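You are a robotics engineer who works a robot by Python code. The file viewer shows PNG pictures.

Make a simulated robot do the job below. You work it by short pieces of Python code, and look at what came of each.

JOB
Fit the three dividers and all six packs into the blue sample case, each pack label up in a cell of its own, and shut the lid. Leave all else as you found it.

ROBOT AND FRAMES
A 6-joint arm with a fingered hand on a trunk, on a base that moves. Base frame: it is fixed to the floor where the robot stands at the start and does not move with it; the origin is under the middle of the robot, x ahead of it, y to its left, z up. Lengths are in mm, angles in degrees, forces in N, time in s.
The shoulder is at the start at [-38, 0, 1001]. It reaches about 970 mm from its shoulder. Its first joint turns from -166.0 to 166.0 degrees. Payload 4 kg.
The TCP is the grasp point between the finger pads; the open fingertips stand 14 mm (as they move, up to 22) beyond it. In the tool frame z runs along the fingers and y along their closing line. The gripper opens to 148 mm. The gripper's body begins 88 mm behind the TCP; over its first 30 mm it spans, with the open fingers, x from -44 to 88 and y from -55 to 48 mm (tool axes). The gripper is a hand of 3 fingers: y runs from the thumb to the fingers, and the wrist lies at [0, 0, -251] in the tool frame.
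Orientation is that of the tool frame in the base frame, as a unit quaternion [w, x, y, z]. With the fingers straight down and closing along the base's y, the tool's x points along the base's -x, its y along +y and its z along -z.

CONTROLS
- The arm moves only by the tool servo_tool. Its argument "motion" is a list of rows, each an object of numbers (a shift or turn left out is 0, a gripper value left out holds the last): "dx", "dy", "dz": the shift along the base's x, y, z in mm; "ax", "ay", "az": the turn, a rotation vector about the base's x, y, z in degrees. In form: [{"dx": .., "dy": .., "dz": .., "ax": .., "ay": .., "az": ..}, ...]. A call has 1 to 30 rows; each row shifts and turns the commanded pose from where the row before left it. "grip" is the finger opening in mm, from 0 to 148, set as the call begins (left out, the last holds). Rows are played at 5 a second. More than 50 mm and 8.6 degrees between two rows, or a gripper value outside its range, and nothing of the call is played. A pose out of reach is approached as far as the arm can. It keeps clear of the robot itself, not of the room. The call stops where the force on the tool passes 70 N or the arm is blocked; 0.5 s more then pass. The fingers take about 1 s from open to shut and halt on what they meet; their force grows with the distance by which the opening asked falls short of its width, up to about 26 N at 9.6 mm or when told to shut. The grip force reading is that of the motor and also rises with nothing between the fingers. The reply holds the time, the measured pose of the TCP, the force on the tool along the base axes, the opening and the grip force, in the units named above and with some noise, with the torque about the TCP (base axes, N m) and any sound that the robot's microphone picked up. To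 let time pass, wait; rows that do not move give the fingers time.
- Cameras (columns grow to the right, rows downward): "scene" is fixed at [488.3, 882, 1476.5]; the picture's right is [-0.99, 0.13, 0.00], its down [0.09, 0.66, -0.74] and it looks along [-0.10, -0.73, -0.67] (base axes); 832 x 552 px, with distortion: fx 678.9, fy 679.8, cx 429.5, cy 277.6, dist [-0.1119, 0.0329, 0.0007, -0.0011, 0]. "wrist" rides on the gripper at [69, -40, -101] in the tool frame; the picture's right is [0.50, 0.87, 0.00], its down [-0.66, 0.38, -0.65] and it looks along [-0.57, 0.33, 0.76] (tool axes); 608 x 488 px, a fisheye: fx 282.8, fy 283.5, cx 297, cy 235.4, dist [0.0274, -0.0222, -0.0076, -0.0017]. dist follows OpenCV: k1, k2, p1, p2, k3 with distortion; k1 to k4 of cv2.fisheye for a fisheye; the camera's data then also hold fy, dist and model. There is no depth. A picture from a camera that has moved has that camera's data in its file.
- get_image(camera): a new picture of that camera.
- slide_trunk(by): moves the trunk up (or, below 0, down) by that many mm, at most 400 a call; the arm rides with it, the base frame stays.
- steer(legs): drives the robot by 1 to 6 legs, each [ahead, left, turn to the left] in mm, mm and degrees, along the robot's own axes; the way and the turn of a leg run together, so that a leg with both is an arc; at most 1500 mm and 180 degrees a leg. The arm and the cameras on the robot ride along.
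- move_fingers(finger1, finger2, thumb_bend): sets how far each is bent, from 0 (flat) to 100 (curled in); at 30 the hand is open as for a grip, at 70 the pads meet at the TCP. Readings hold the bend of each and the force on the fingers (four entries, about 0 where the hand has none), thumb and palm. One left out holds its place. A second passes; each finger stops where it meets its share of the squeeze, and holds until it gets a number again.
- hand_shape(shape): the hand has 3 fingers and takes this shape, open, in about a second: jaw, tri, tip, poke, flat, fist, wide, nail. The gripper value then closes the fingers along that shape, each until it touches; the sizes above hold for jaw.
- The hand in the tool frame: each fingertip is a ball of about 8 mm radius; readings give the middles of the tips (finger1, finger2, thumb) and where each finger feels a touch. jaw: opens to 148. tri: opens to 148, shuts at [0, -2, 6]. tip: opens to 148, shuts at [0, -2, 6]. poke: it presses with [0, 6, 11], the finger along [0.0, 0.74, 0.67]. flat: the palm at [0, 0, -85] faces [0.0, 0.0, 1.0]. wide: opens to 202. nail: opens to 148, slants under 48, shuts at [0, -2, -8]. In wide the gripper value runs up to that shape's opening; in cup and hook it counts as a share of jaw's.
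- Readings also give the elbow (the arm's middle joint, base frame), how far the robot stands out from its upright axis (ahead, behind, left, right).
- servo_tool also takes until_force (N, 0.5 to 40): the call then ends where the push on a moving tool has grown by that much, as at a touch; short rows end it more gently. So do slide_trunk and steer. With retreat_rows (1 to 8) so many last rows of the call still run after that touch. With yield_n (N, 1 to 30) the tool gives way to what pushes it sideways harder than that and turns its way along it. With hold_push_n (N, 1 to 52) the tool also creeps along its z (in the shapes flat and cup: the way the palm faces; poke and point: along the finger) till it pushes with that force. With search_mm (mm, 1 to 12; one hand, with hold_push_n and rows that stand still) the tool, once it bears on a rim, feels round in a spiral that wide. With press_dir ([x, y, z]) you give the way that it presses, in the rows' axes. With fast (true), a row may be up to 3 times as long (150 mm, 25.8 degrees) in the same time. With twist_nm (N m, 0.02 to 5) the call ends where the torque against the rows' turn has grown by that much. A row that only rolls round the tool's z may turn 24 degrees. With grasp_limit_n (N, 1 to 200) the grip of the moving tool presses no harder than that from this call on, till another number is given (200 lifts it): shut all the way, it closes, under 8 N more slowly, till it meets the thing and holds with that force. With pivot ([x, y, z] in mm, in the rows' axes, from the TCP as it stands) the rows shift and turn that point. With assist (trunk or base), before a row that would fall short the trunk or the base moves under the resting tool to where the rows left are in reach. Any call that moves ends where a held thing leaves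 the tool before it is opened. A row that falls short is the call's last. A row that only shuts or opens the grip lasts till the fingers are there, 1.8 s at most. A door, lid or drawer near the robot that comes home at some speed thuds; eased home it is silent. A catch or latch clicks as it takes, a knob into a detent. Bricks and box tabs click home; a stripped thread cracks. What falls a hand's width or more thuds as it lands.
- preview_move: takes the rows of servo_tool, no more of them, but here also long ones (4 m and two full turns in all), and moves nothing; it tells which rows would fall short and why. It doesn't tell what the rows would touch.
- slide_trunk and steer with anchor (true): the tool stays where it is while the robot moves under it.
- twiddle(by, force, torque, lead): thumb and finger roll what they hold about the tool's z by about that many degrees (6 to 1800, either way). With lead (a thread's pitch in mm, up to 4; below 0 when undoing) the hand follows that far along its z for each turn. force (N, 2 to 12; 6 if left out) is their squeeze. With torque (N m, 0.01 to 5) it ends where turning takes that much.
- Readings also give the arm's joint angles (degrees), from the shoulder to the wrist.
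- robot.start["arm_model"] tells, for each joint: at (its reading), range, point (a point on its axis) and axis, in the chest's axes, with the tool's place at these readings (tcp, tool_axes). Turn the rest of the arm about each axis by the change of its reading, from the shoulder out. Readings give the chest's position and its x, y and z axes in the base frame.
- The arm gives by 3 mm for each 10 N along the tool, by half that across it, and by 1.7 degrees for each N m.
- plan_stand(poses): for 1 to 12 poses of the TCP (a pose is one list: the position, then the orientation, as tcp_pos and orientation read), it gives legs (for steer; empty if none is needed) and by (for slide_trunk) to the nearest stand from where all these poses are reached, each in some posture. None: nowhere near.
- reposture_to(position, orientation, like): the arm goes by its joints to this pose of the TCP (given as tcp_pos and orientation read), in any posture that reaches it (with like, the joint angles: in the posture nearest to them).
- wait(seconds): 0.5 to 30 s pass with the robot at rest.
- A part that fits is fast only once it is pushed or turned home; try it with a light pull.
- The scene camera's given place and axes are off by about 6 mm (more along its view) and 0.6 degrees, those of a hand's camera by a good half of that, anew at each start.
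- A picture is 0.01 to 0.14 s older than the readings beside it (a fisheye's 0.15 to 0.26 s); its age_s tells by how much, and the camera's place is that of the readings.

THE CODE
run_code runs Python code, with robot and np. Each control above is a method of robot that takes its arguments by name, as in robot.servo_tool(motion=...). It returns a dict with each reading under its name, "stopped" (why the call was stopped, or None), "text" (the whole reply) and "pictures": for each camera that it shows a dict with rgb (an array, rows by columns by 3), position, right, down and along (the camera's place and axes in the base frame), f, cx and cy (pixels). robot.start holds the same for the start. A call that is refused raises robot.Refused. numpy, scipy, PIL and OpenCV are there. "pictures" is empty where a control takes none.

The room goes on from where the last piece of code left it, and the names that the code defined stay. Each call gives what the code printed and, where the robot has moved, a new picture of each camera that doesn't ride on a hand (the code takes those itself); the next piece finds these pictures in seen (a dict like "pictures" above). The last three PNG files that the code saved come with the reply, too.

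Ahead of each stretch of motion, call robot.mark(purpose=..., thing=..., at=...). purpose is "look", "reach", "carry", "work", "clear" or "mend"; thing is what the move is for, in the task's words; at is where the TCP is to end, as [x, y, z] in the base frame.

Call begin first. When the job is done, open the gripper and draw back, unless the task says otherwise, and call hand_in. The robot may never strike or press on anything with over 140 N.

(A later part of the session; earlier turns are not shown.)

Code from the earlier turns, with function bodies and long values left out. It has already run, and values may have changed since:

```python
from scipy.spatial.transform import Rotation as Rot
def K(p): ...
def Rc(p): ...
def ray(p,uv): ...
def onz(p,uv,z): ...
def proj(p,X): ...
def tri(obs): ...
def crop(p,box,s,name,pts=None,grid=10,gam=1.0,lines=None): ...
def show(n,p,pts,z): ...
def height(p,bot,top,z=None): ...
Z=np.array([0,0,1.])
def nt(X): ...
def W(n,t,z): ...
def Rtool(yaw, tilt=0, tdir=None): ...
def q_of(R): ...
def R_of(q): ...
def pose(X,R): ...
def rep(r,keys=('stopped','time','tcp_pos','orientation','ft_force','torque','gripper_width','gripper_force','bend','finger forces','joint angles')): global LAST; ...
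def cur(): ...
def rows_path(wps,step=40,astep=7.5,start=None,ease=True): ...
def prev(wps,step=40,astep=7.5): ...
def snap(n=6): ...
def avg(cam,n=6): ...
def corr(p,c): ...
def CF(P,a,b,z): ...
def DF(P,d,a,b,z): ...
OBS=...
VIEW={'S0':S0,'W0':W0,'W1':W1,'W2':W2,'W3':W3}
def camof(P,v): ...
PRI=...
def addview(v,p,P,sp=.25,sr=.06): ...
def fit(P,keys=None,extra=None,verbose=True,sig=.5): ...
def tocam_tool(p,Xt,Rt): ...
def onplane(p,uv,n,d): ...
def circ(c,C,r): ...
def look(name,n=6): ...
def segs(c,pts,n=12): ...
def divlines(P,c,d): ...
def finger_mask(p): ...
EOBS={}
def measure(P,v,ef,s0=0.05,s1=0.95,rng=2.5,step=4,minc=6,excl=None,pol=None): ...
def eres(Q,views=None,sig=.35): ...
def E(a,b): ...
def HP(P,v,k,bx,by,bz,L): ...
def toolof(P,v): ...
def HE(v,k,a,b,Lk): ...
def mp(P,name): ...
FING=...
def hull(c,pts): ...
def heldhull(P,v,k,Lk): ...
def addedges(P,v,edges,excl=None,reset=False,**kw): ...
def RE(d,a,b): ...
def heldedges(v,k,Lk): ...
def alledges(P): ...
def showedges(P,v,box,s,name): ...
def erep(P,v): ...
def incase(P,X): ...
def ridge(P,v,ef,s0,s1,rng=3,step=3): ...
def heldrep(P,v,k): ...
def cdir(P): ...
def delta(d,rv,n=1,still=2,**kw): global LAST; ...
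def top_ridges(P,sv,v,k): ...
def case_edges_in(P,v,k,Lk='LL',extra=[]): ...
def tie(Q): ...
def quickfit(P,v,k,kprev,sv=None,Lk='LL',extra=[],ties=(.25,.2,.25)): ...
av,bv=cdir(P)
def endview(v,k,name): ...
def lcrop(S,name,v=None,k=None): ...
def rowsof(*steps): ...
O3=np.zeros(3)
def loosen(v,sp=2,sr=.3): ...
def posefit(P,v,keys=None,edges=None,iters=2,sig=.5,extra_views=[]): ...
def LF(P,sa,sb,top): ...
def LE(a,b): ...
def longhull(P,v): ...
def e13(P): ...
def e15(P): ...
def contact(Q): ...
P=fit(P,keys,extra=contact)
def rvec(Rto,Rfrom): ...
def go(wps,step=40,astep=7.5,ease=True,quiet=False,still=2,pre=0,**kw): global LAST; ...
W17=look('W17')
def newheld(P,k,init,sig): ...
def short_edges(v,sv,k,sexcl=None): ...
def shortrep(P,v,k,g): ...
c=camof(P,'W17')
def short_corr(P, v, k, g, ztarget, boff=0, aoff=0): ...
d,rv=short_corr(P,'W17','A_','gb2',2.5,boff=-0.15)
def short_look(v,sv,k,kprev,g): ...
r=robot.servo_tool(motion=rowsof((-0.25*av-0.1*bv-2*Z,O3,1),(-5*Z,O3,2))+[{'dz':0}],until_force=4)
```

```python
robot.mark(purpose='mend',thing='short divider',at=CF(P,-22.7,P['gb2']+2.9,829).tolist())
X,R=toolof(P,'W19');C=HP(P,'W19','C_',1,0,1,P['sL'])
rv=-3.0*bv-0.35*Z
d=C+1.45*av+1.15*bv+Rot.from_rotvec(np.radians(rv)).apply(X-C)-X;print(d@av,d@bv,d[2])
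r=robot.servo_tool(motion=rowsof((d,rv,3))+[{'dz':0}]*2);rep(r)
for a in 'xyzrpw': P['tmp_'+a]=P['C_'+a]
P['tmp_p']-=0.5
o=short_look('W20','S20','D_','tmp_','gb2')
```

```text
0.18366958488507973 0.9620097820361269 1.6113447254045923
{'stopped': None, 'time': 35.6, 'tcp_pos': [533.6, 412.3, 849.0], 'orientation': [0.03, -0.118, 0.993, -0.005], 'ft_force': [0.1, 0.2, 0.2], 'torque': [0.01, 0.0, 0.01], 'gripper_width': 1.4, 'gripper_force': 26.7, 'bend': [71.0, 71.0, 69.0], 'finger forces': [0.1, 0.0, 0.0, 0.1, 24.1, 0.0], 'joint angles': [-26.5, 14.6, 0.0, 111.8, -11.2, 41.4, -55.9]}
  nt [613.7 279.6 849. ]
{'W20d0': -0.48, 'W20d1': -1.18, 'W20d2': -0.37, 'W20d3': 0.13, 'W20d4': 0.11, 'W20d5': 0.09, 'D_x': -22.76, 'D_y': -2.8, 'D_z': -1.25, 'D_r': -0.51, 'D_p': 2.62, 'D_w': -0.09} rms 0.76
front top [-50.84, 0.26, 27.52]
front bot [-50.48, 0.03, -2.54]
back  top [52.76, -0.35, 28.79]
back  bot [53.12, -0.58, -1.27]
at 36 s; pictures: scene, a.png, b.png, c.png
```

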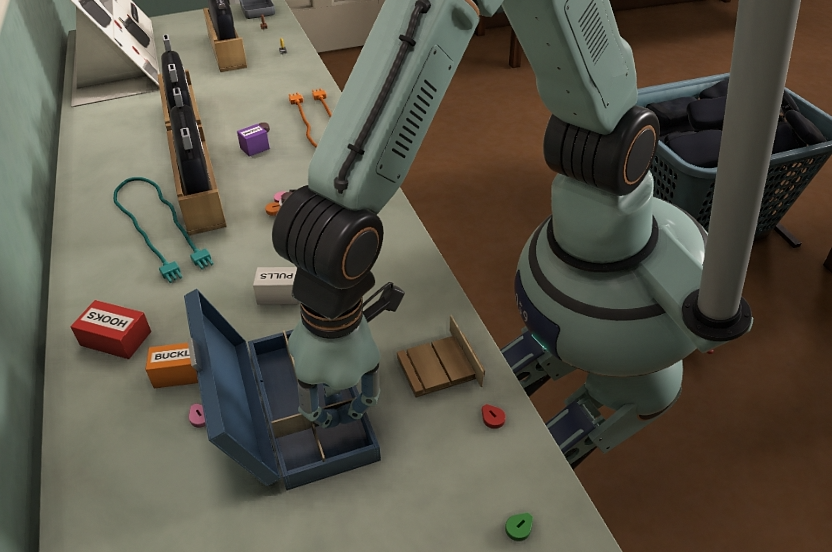

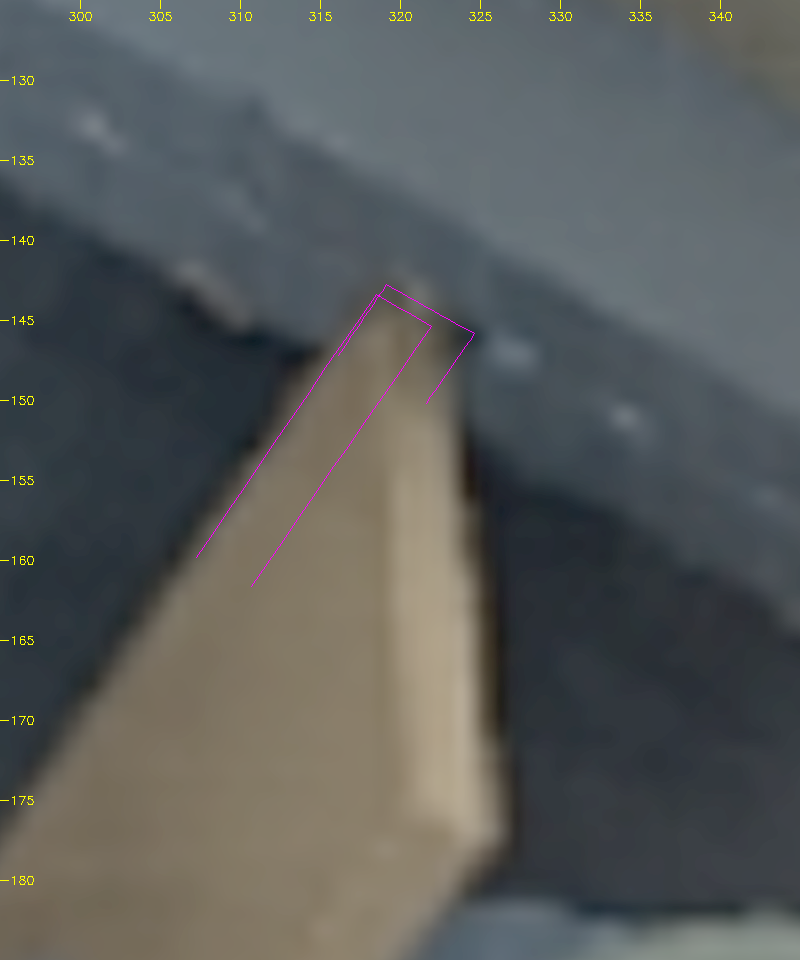

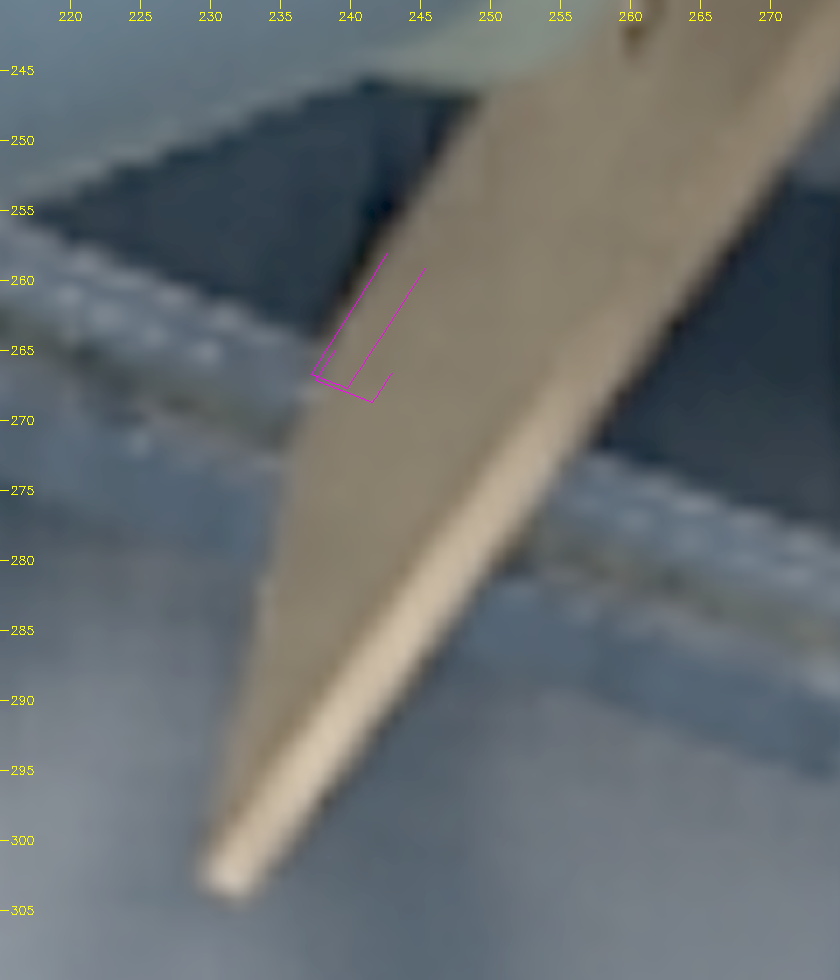

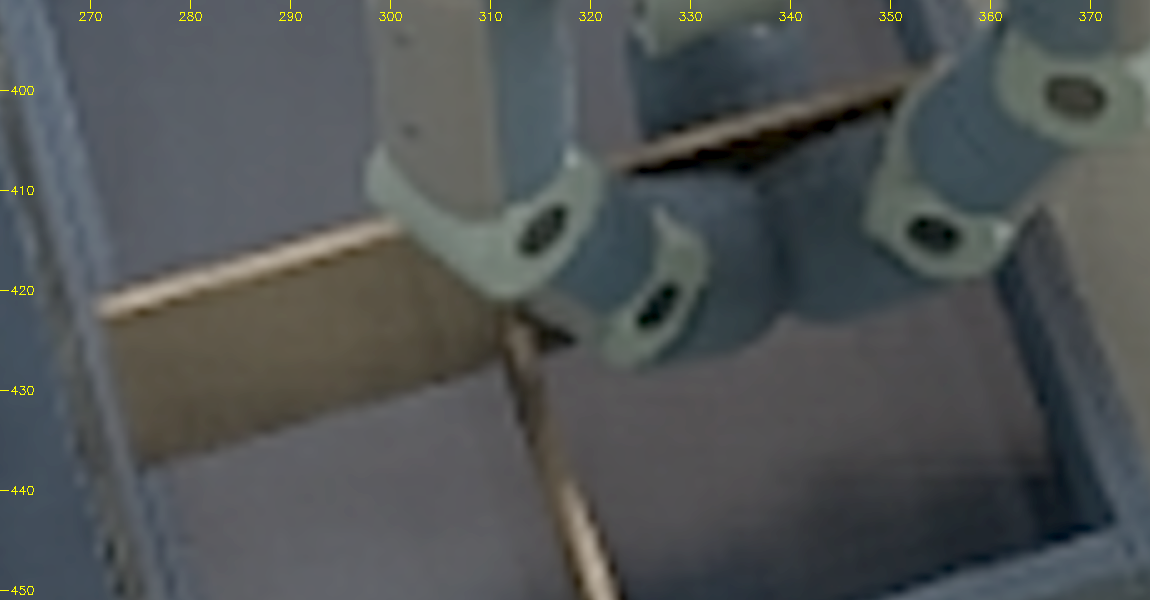

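```python
newheld(P,'D_',[P['D_'+a] for a in 'xyzrpw'],(.6,.3,.5,.7,2,.7))
OBS['W20']={'H:W20:D_:sL:(-1,0,0)':(231.3,303.7),'H:W20:D_:sL:(1,1,0)':(326.7,177.3)}
OBS['S20']={'H:W20:D_:sL:(-1,0,0)':(270.7,422)}
loosen('W20',1.5,.3)
posefit(P,'W20',keys=['D_'+a for a in 'xyzrpw'],edges=short_edges('W20','S20','D_'),iters=4,extra_views=['S20'])
erep(P,'W20');erep(P,'S20');o=shortrep(P,'W20','D_','gb2')
showedges(P,'W20',(40,10,410,320),3.4,'a.png');showedges(P,'S20',(262,410,312,450),20,'b.png')
crop(VIEW['S20'],(262,410,312,450),20,'c.png',gam=.55)
```

```text
{'W20d0': -1.76, 'W20d1': -1.45, 'W20d2': -0.49, 'W20d3': 0.06, 'W20d4': 0.48, 'W20d5': -0.07, 'D_x': -22.63, 'D_y': -2.8, 'D_z': -1.26, 'D_r': -0.47, 'D_p': 2.64, 'D_w': -0.12} rms 1.2
   W20 ob_FR-ob_FL 15 2.25 +- 0.90
   W20 ot_FR-ot_BR 27 0.12 +- 0.24
   W20 it_FR-it_BR 27 0.14 +- 0.32
   W20 ib_FR-ib_BR 5 0.11 +- 0.17
   W20 ot_FL-ot_BL 9 -0.18 +- 0.24
   W20 it_FL-it_BL 4 -0.17 +- 0.08
   W20 ob_FL-ot_FL 6 -0.06 +- 0.05
   W20 it_FR-it_FL 8 0.09 +- 0.17
   W20 LE(1, -1, 1)(1, 1, 1) 32 -0.42 +- 0.32
   W20 LE(-1, -1, 0)(-1, 1, 0) 28 -0.56 +- 0.19
   W20 D_(-1, 1, 0)(1, 1, 0) 16 -0.01 +- 0.05
   W20 D_(-1, -1, 1)(1, -1, 1) 14 -0.01 +- 0.05
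   W20 D_(1, 1, 0)(1, 1, 1) 6 -0.22 +- 0.13
   W20 D_(1, -1, 0)(1, -1, 1) 5 0.40 +- 0.14
   W20 D_(-1, -1, 0)(-1, -1, 1) 6 0.02 +- 0.11
   W20 D_(-1, -1, 0)(1, -1, 0) 8 0.02 +- 0.04
   S20 D_(-1, 0, 0)(1, 0, 0) 8 0.03 +- 0.02
   S20 D_(-1, 1, 1)(1, 1, 1) 7 -0.02 +- 0.07
   S20 D_(-1, 1, 0)(-1, 1, 1) 2 -0.67 +- 0.86
front top [-50.85, -0.45, 27.57]
front bot [-50.52, -0.62, -2.5]
back  top [52.75, -0.34, 28.74]
back  bot [53.09, -0.51, -1.33]
at 36 s; pictures: a.png, b.png, c.png
```

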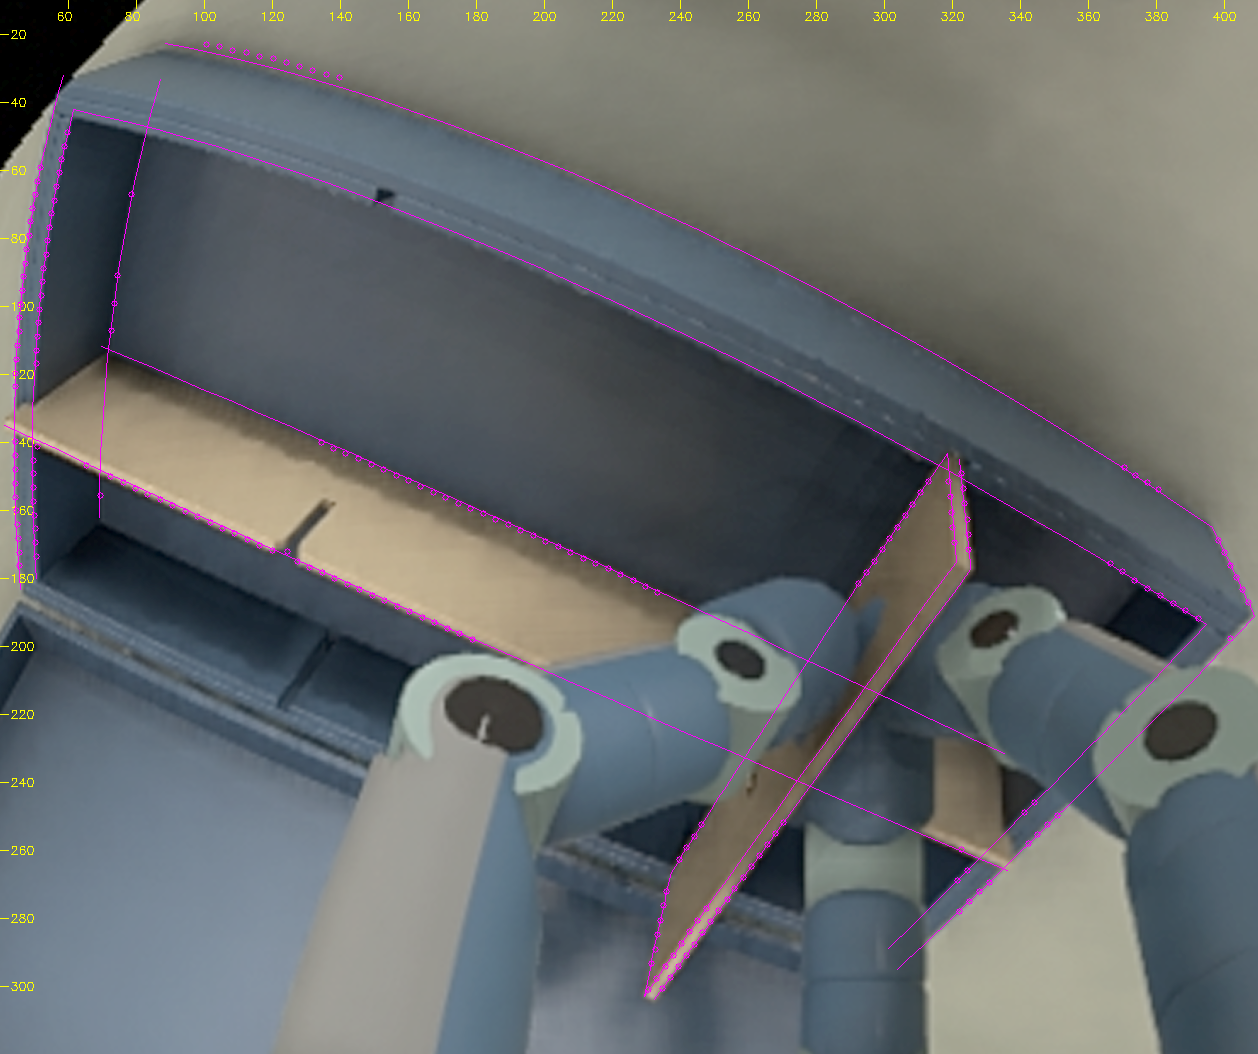

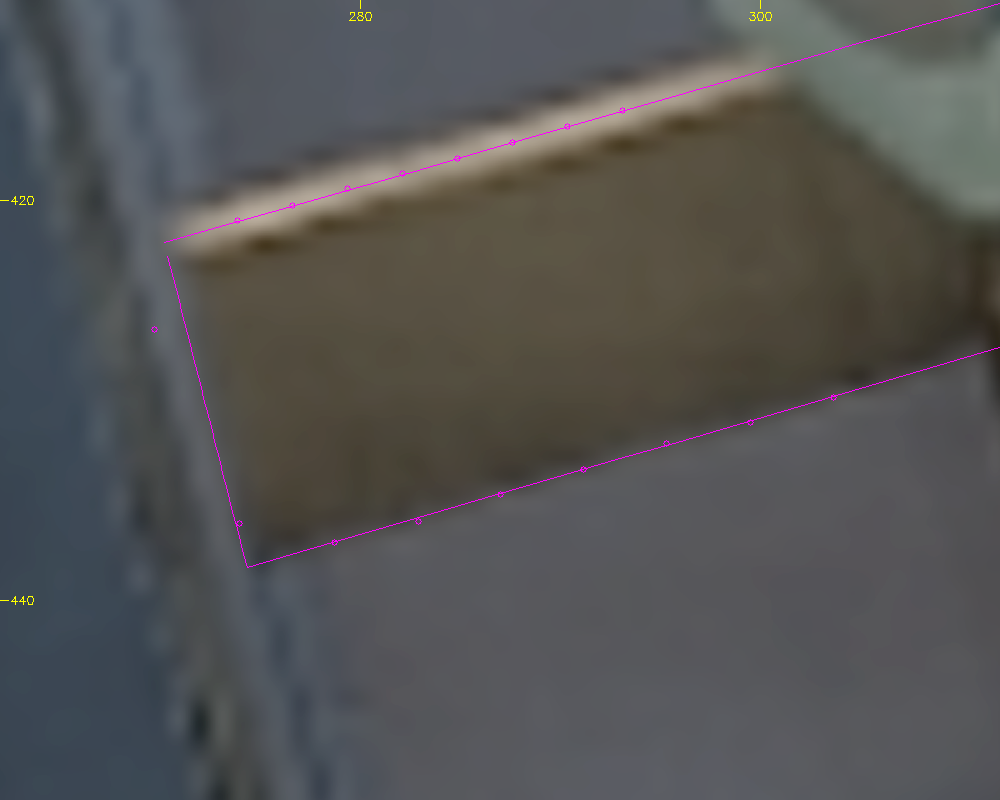

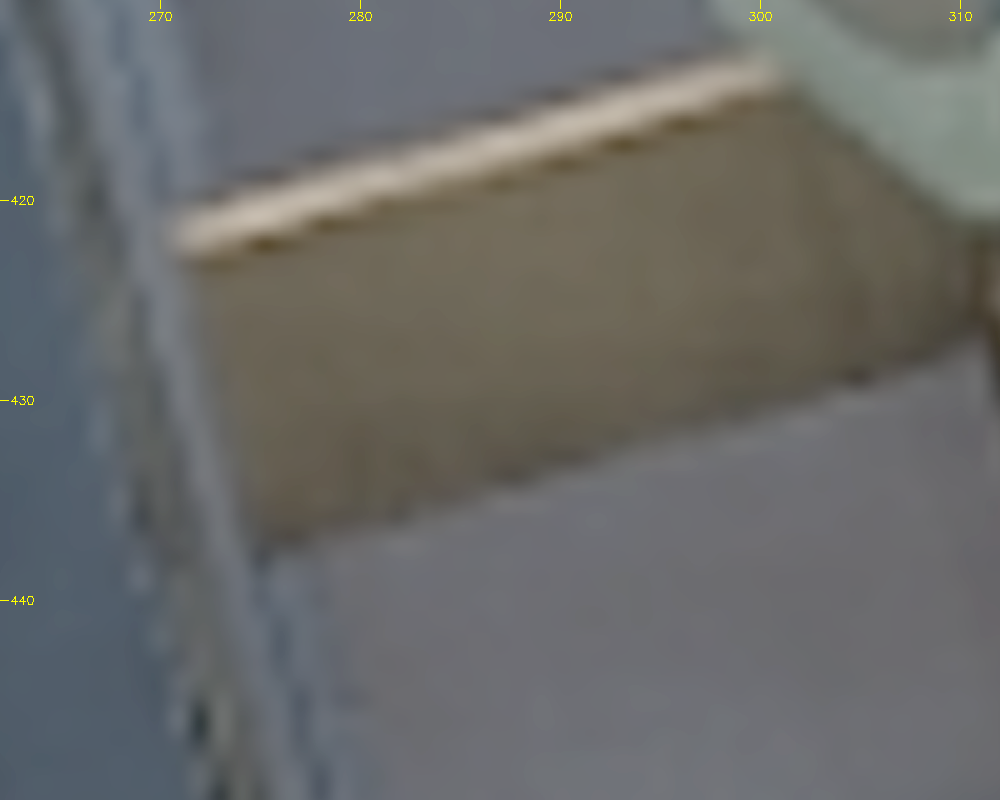

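```python
def short_edges(v,sv,k,extra_h=None):
    def f(P):
        hh=heldhull(P,v,k,'sL');lh=longhull(P,v);ex=[hh,lh]+([extra_h(P,v)] if extra_h else [])
        addedges(P,v,[E('ot_FR','ot_BR'),E('it_FR','it_BR'),E('ib_FR','ib_BR'),E('ot_FL','ot_BL'),E('it_FL','it_BL'),(E('ob_FL','ot_FL'),.15,.85),(E('ib_FL','ib_BL'),.25,.95)],FING+ex,reset=True,rng=1.8)
        addedges(P,v,[E('it_FR','it_FL')],FING+ex,rng=2.2,minc=3.5)
        addedges(P,v,[LE((1,-1,1),(1,1,1))],FING+[hh]+ex[2:],rng=2)
        addedges(P,v,[HE(v,k,(-1,1,0),(1,1,0),'sL'),HE(v,k,(-1,-1,1),(1,-1,1),'sL'),(HE(v,k,(1,1,0),(1,1,1),'sL'),.1,.65),(HE(v,k,(1,-1,0),(1,-1,1),'sL'),.1,.65),(HE(v,k,(-1,-1,0),(-1,-1,1),'sL'),.1,.7),(HE(v,k,(-1,-1,0),(1,-1,0),'sL'),.03,.3)],FING,rng=1.5)
        if sv:
            EOBS[sv]=[ridge(P,sv,HE(v,k,(-1,0,0),(1,0,0),'sL'),.04,.25,rng=2.5)]
            addedges(P,sv,[(HE(v,k,(-1,1,1),(1,1,1),'sL'),.08,.33)],rng=1.5,minc=4)
    return f
for i in range(6): P[f'W20d{i}']=0
loosen('W20',.8,.15)
OBS['W20']['g_1F']=(153.2,67.3)
posefit(P,'W20',keys=['D_'+a for a in 'xyzrpw'],edges=short_edges('W20','S20','D_'),iters=4,extra_views=['S20'])
erep(P,'W20');erep(P,'S20');o=shortrep(P,'W20','D_','gb2')
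```

```text
{'W20d0': -0.18, 'W20d1': -1.44, 'W20d2': -0.35, 'W20d3': 0.04, 'W20d4': 0.03, 'W20d5': 0.04, 'D_x': -22.51, 'D_y': -2.86, 'D_z': -1.42, 'D_r': -0.5, 'D_p': 2.77, 'D_w': -0.18} rms 0.43
   W20 ot_FR-ot_BR 27 -0.07 +- 0.10
   W20 it_FR-it_BR 27 0.07 +- 0.10
   W20 ib_FR-ib_BR 5 -0.13 +- 0.04
   W20 ot_FL-ot_BL 9 0.04 +- 0.07
   W20 it_FL-it_BL 4 0.03 +- 0.04
   W20 ob_FL-ot_FL 6 0.01 +- 0.07
   W20 it_FR-it_FL 78 -0.16 +- 0.30
   W20 LE(1, -1, 1)(1, 1, 1) 36 0.14 +- 0.09
   W20 D_(-1, 1, 0)(1, 1, 0) 16 0.01 +- 0.06
   W20 D_(-1, -1, 1)(1, -1, 1) 14 -0.03 +- 0.07
   W20 D_(1, 1, 0)(1, 1, 1) 4 -0.16 +- 0.11
   W20 D_(1, -1, 0)(1, -1, 1) 5 0.25 +- 0.13
   W20 D_(-1, -1, 0)(-1, -1, 1) 6 -0.01 +- 0.47
   W20 D_(-1, -1, 0)(1, -1, 0) 8 0.03 +- 0.03
   S20 D_(-1, 0, 0)(1, 0, 0) 8 0.06 +- 0.03
   S20 D_(-1, 1, 1)(1, 1, 1) 6 -0.04 +- 0.09
front top [-51.19, 0.21, 27.68]
front bot [-50.84, -0.05, -2.38]
back  top [52.41, -0.25, 28.91]
back  bot [52.77, -0.51, -1.15]
at 36 s; pictures: none, as the robot has not moved
```

```python
r=robot.servo_tool(motion=rowsof((-0.6*av+0.25*bv,0.6*bv+0.2*Z,2),(-5*Z,O3,2))+[{'dz':0}]*2,until_force=5);rep(r)
o=short_look('W21','S21','F_','D_','gb2')
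```

```text
{'stopped': None, 'time': 37.0, 'tcp_pos': [532.2, 411.3, 844.7], 'orientation': [0.027, -0.121, 0.992, -0.005], 'ft_force': [-0.5, 0.6, -0.3], 'torque': [0.0, 0.02, -0.02], 'gripper_width': 1.4, 'gripper_force': 25.5, 'bend': [71.0, 71.0, 69.0], 'finger forces': [0.0, 0.0, 0.0, 0.0, 24.1, 0.0], 'joint angles': [-26.4, 15.1, 0.0, 111.9, -10.9, 40.9, -56.6]}
  nt [612.1 278.9 844.7]
{'W21d0': -0.62, 'W21d1': 0.42, 'W21d2': -0.52, 'W21d3': 0.0, 'W21d4': 0.02, 'W21d5': 0.08, 'F_x': -22.58, 'F_y': -2.78, 'F_z': -1.5, 'F_r': -0.44, 'F_p': 1.95, 'F_w': -0.12} rms 0.35
front top [-51.48, 0.12, 23.27]
front bot [-50.89, -0.06, -6.79]
back  top [52.11, 0.2, 25.31]
back  bot [52.7, 0.03, -4.75]
at 37 s; pictures: scene, a.png, b.png, c.png
```

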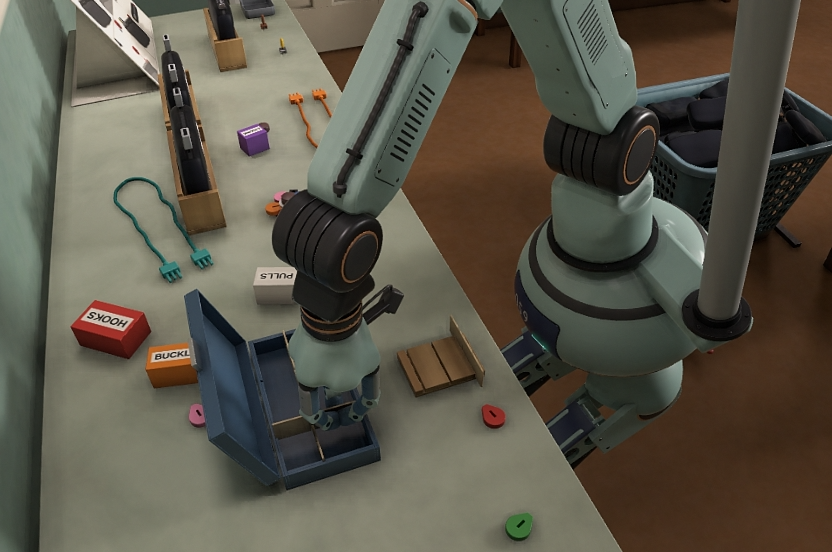

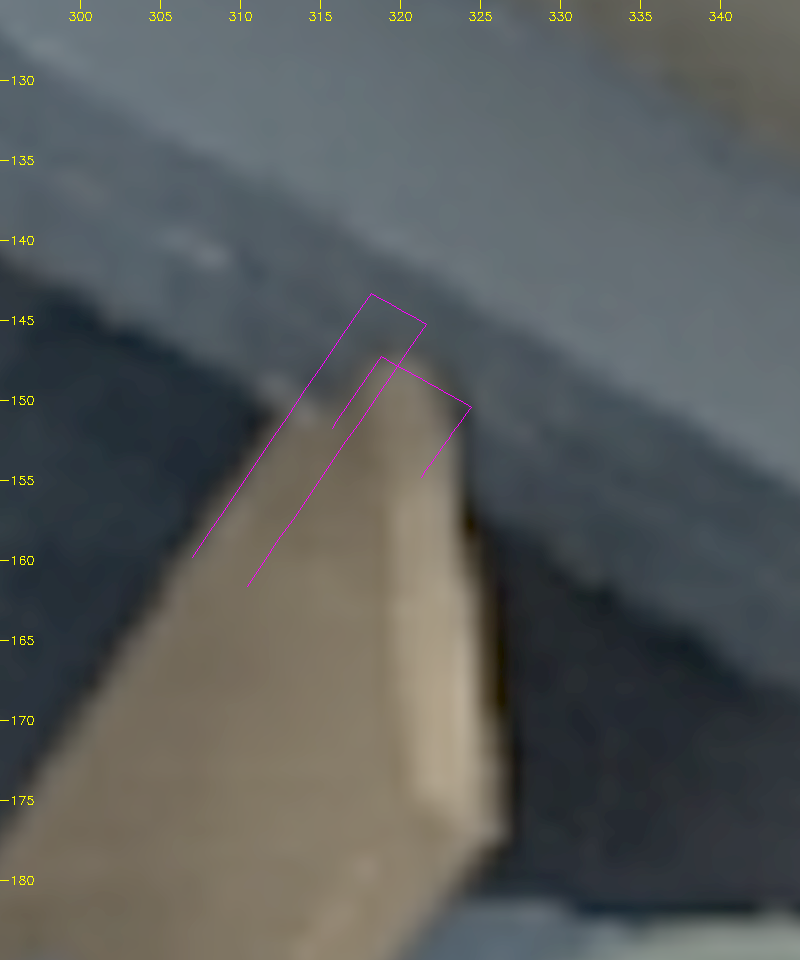

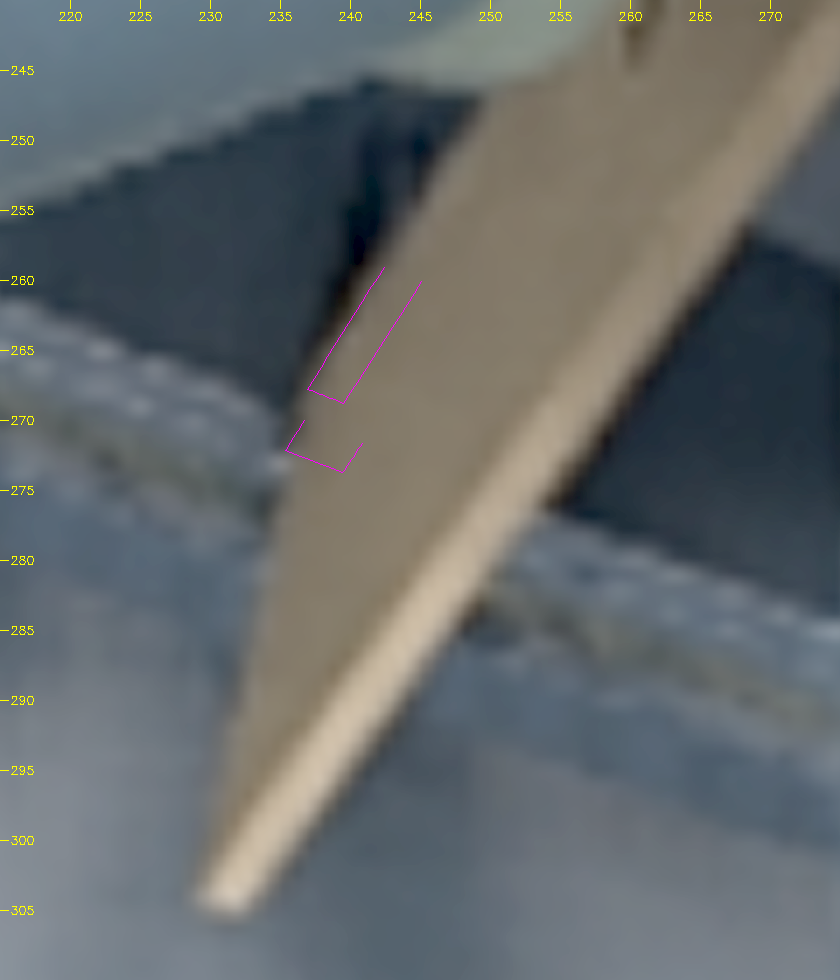

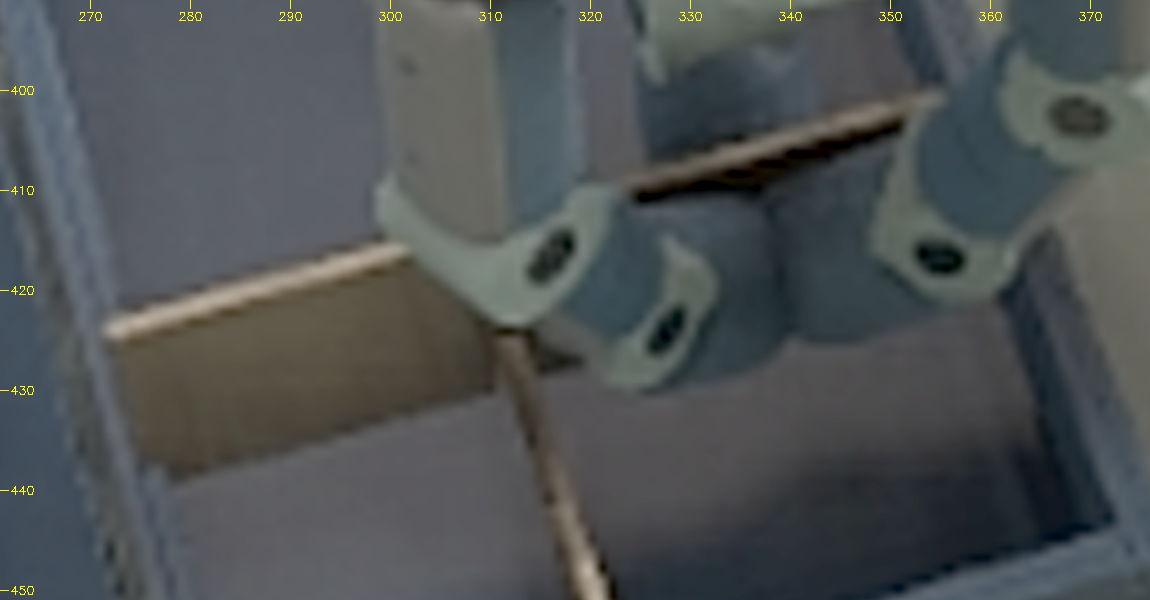

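```python
robot.mark(purpose='carry',thing='short divider',at=CF(P,-22.7,P['gb2']+2.9,828).tolist())
r=robot.servo_tool(motion=rowsof((-0.25*av-0.2*bv-2*Z,1.2*bv,1),(-17*Z,O3,6))+[{'dz':0}]*2,until_force=5);rep(r)
o=short_look('W22','S22','G_','F_','gb2')
```

```text
{'stopped': None, 'time': 39.0, 'tcp_pos': [531.6, 410.3, 828.1], 'orientation': [0.019, -0.122, 0.992, -0.005], 'ft_force': [-0.2, 1.2, 3.4], 'torque': [0.03, -0.01, -0.02], 'gripper_width': 1.4, 'gripper_force': 26.2, 'bend': [71.0, 71.0, 69.0], 'finger forces': [0.0, 0.1, 0.0, 0.0, 23.8, 0.0], 'joint angles': [-25.9, 17.3, 0.0, 111.7, -10.4, 39.7, -57.2]}
  nt [611.2 278.1 828.1]
{'W22d0': -0.82, 'W22d1': 0.04, 'W22d2': 0.51, 'W22d3': -0.06, 'W22d4': 0.04, 'W22d5': -0.11, 'G_x': -22.53, 'G_y': -2.83, 'G_z': -1.49, 'G_r': -0.93, 'G_p': 1.96, 'G_w': -0.14} rms 0.46
front top [-51.91, -0.34, 5.74]
front bot [-51.8, -0.29, -24.33]
back  top [51.7, -0.03, 6.12]
back  bot [51.81, 0.03, -23.95]
at 39 s; pictures: scene, a.png, b.png, c.png
```

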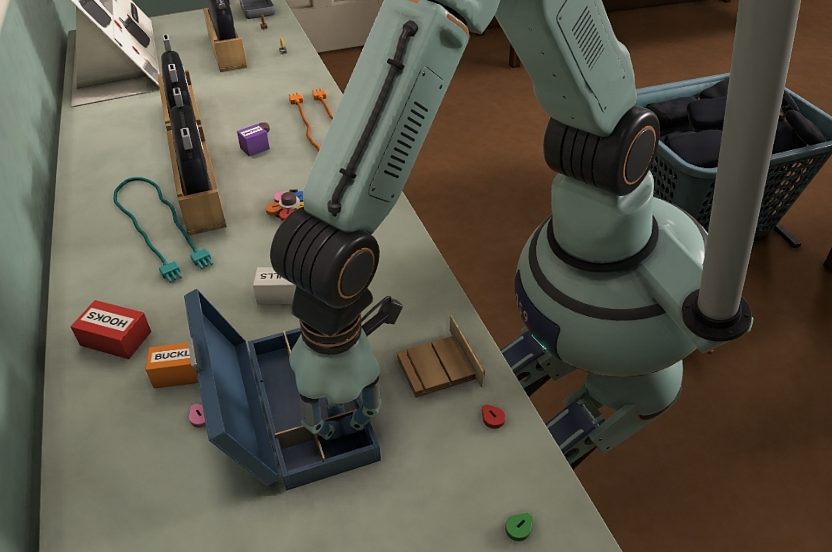

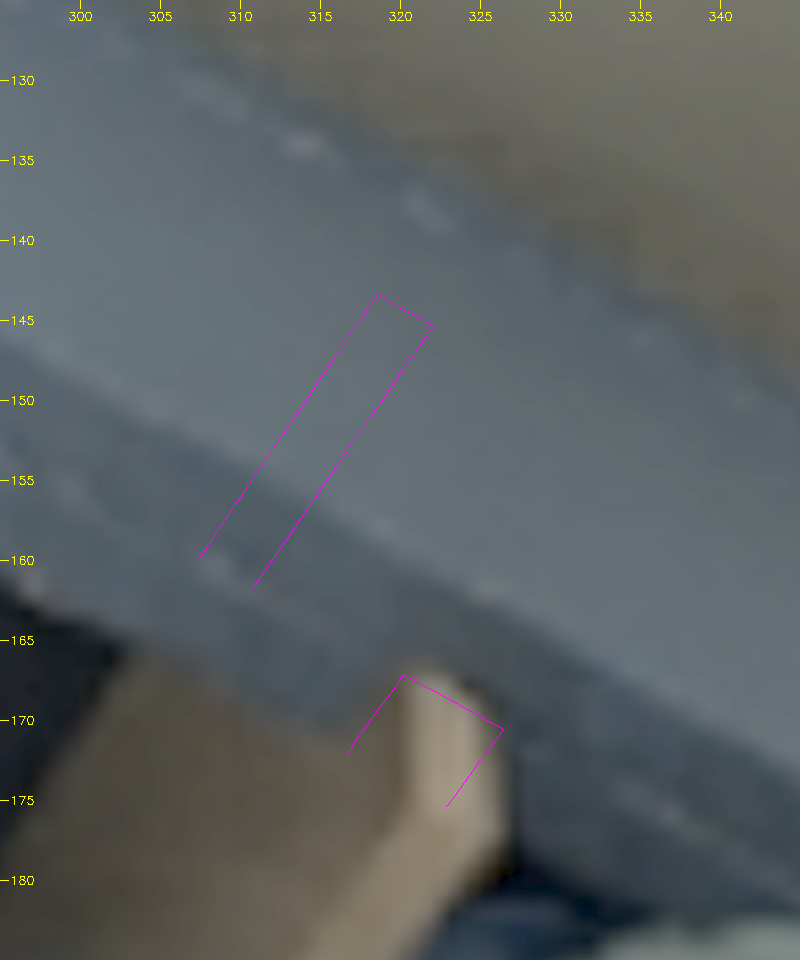

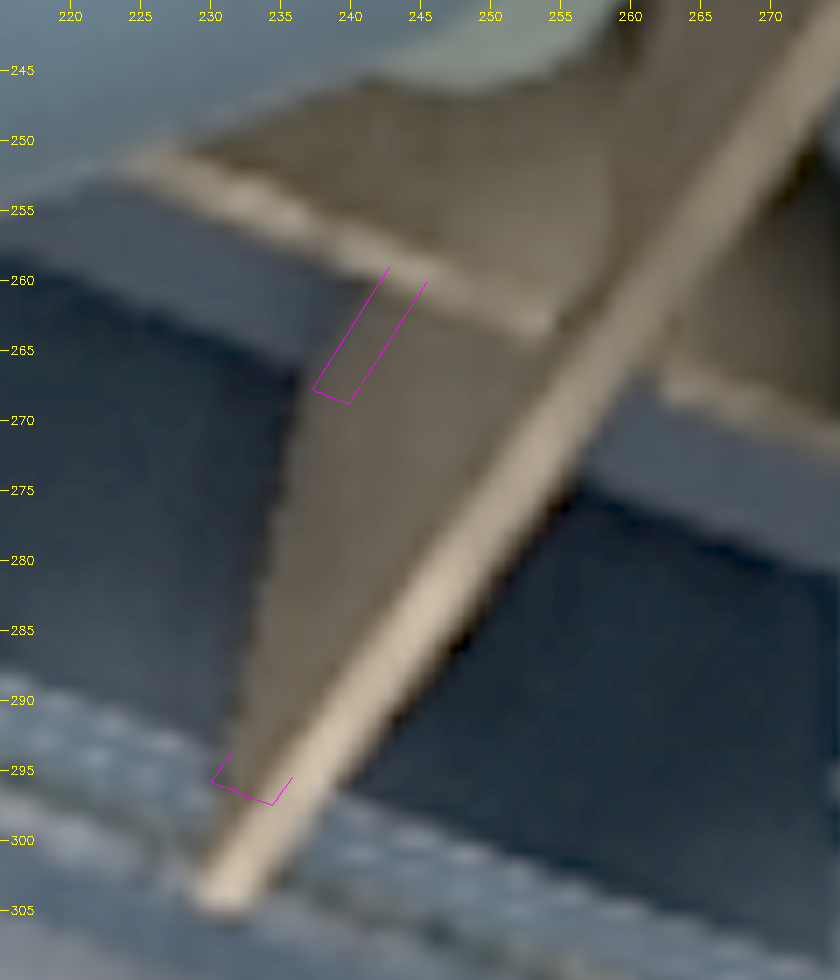

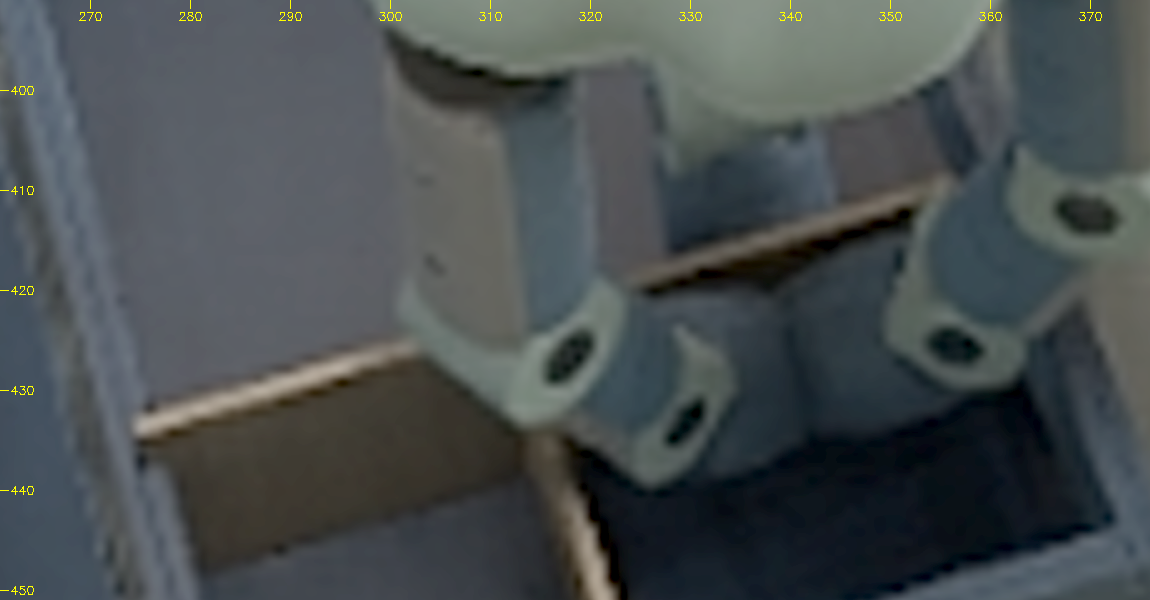

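```python
robot.mark(purpose='clear',thing='short divider',at=(cur()[0]+[0,0,25]).tolist())
r=robot.servo_tool(motion=[{'dz':0}],grip=9);rep(r)
X,R=cur()
r=go([(X+[0,0,24],R)],step=14,still=0,quiet=True)
Rs1=Rtool(13.2+P['s1yaw']);G1=DF(P,'s1',2.8,22.5,828.5)
robot.mark(purpose='reach',thing='short divider',at=G1.tolist())
wps=[(W(560,268,872),Rtool(80)),(W(450,246,868),Rtool(22)),(G1+[0,0,19],Rs1)]
prev(wps+[(G1,Rs1)])
r=go(wps,step=35,astep=8.3,grip=18)
W23=look('W23');S23=avg('scene');VIEW['S23']=S23;loosen('W23',1.2,.15)
c=camof(P,'W23')
crop(W23,(200,100,420,320),5,'a.png',gam=.7,lines=divlines(P,c,'s1'))
crop(S23,(240,310,390,490),6,'c.png',gam=.7)
```

```text
{'stopped': None, 'time': 40.1, 'tcp_pos': [531.6, 410.2, 827.9], 'orientation': [0.018, -0.122, 0.992, -0.006], 'ft_force': [0.5, 0.4, 0.6], 'torque': [0.03, 0.05, -0.03], 'gripper_width': 6.3, 'gripper_force': 0.0, 'bend': [70.0, 70.0, 68.0], 'finger forces': [2.9, 2.6, 0.0, 0.0, 0.3, 0.0], 'joint angles': [-25.9, 17.4, 0.0, 111.7, -10.3, 39.7, -57.3]}
  nt [611.2 278.  827.9]
every row is in reach
fingertips at the last pose, as now bent (base frame): [[369.0, 347.0, 823.0], [373.0, 331.0, 823.0], [355.0, 334.0, 823.0]]
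{'stopped': None, 'time': 44.0, 'tcp_pos': [365.2, 338.2, 846.0], 'orientation': [0.002, 0.618, 0.786, 0.004], 'ft_force': [0.0, 0.3, -0.1], 'torque': [-0.01, 0.01, -0.04], 'gripper_width': 17.5, 'gripper_force': 0.1, 'bend': [65.0, 65.0, 65.0], 'finger forces': [0.0, 0.0, 0.0, 0.1, 0.0, 0.0], 'joint angles': [-34.8, -3.5, 0.0, 142.0, -12.3, 32.5, 44.4]}
  nt [432.8 245.9 846. ]
  rows 14 err [-0.2  2.1 -1.5] [ 0.2 -0.5 -0.2]
at 44 s; pictures: scene, a.png, c.png
```

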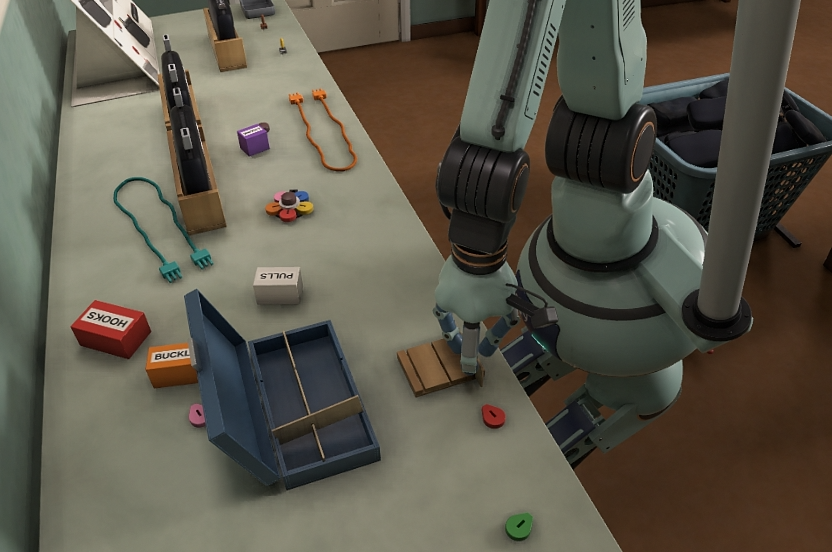

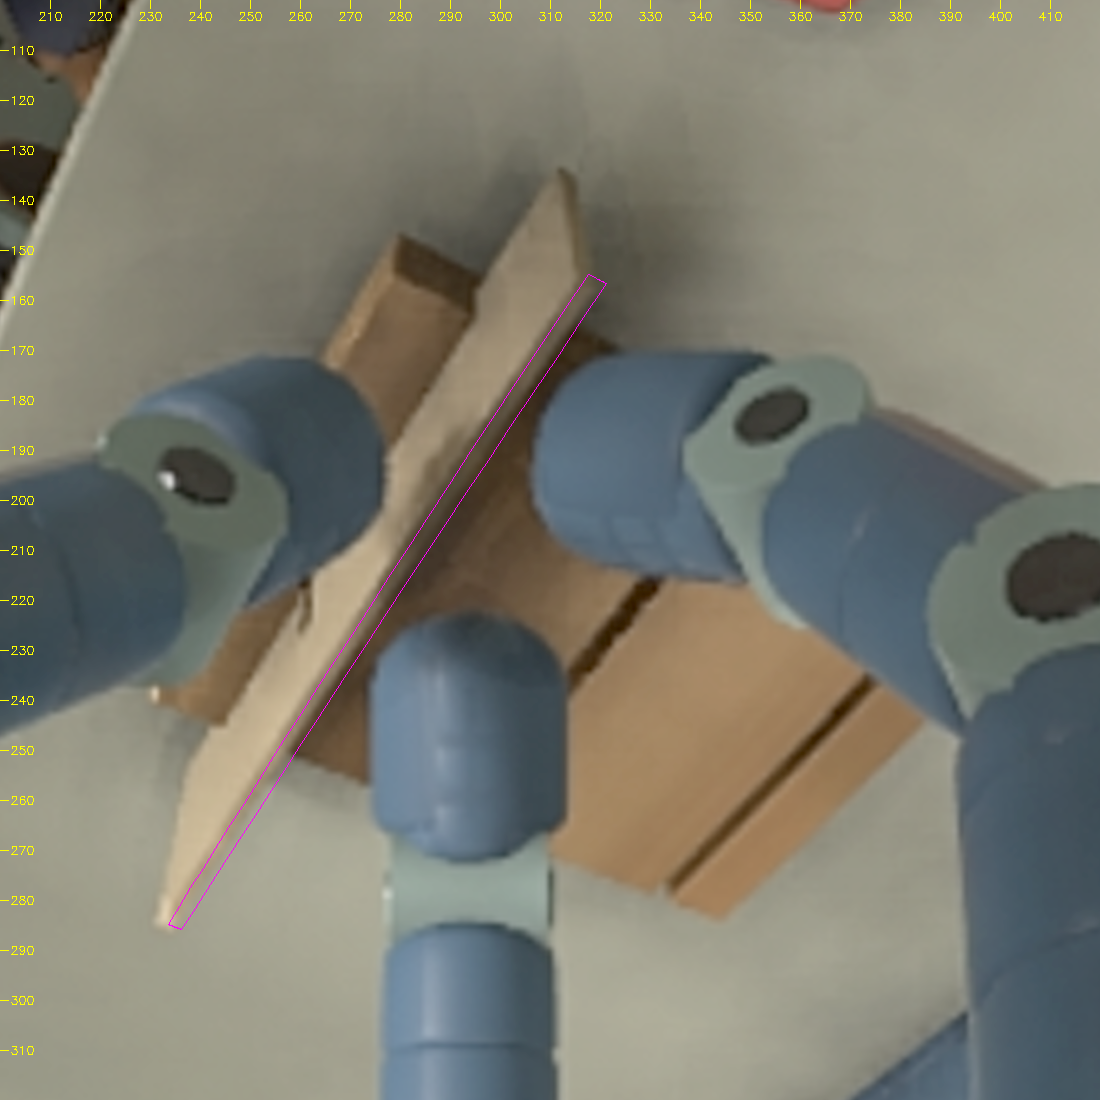

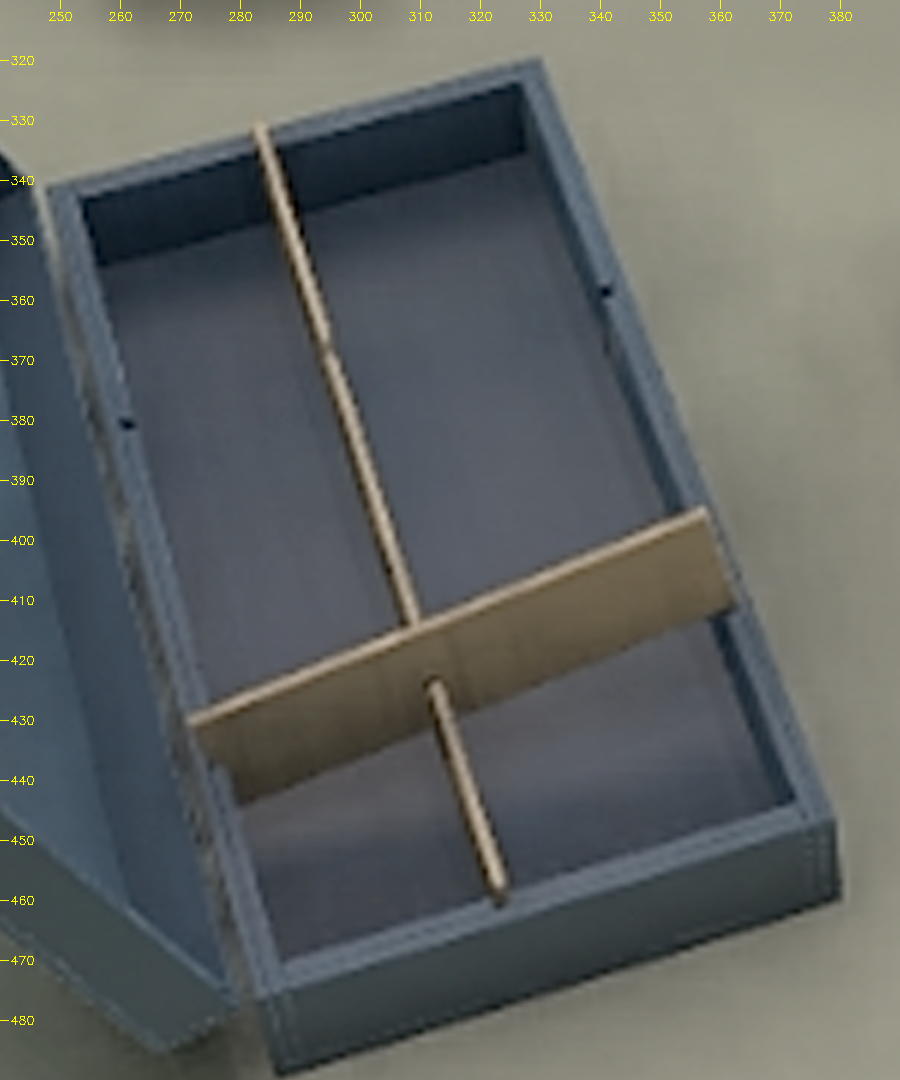

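```python
cs=camof(P,'S0');av,bv=cdir(P)
for uv in[(271.7,430),(357.3,395),(362.3,411),(280,444.3)]:
    print(incase(P,onplane(cs,uv,bv,bv@CF(P,0,P['gb2']+(1 if uv[1] in(411,444.3) else 0),0)))-[0,P['gb2'],P['zr']])
OBS['W23']={'s1_t+':(317.7,155.5),'s1_b+':(312.8,134),'s1_t-':(232.7,285.3),'s1_b-_n':(237.3,252.7)}
posefit(P,'W23')
X,R=toolof(P,'W23');print(X,W23['tcp'])
for b in(-51.6,22.5,51.6): print(R.T@(DF(P,'s1',0,b,P['dz1'])-X))
G1=DF(P,'s1',2.9,22.5,829.0)
d=G1-X;print(d,rvec(Rs1,R))
robot.mark(purpose='reach',thing='short divider',at=G1.tolist())
r=robot.servo_tool(motion=rowsof((d*[1,1,0]-5*Z,rvec(Rs1,R),1),((d[2]+5)*Z,O3,2)),until_force=6);rep(r)
if r['stopped'] is None:
    r=robot.servo_tool(motion=[{'dz':0}],grip=0);rep(r);print(r['fingertips'],r.get('touch'))
W24=look('W24');c=camof(P,'W24')
crop(W24,(200,100,420,320),5,'a.png',gam=.7,lines=divlines(P,c,'s1'))
```

```text
[53.4 -0.  14.6]
[-47.8   0.   31.8]
[-51.3   1.    1.3]
[ 48.7   1.  -14.7]
{'W23d0': 0.76, 'W23d1': -0.01, 'W23d2': -0.07, 'W23d3': 0.02, 'W23d4': 0.18, 'W23d5': -0.07} rms 0.92
[365.7 337.6 845.6] [365.2 338.2 846. ]
[-75.5  -3.3  16.5]
[-1.4 -3.5 16.6]
[27.7 -3.6 16.7]
[ -0.1  -1.4 -16.6] [-0.2  0.4  0.2]
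{'stopped': None, 'time': 45.2, 'tcp_pos': [364.7, 333.7, 830.4], 'orientation': [0.0, 0.615, 0.788, -0.003], 'ft_force': [-0.4, 0.0, 0.5], 'torque': [0.0, -0.01, 0.04], 'gripper_width': 17.5, 'gripper_force': 0.1, 'bend': [65.0, 65.0, 65.0], 'finger forces': [0.0, 0.1, 0.1, 0.0, 0.0, 0.0], 'joint angles': [-33.9, -1.0, 0.0, 142.6, -12.6, 29.9, 43.8]}
  nt [431.3 241.6 830.4]
{'stopped': None, 'time': 46.3, 'tcp_pos': [365.9, 336.0, 830.1], 'orientation': [0.0, 0.615, 0.788, -0.003], 'ft_force': [0.0, 0.2, -0.3], 'torque': [0.0, 0.01, -0.01], 'gripper_width': 0.2, 'gripper_force': 26.1, 'bend': [70.0, 70.0, 70.0], 'finger forces': [10.1, 9.5, 0.0, 0.1, 11.2, 0.0], 'joint angles': [-33.9, -0.8, 0.0, 142.6, -12.6, 29.8, 43.8]}
  nt [433.  243.6 830.1]
[[5.3, 3.6, 5.9], [-6.4, 4.7, 5.1], [0.1, -8.8, 6.2]] [[2.6, 0.4, 5.8], [-3.0, 1.1, 5.1], [0.7, -2.3, 5.4]]
at 46 s; pictures: scene, a.png
```

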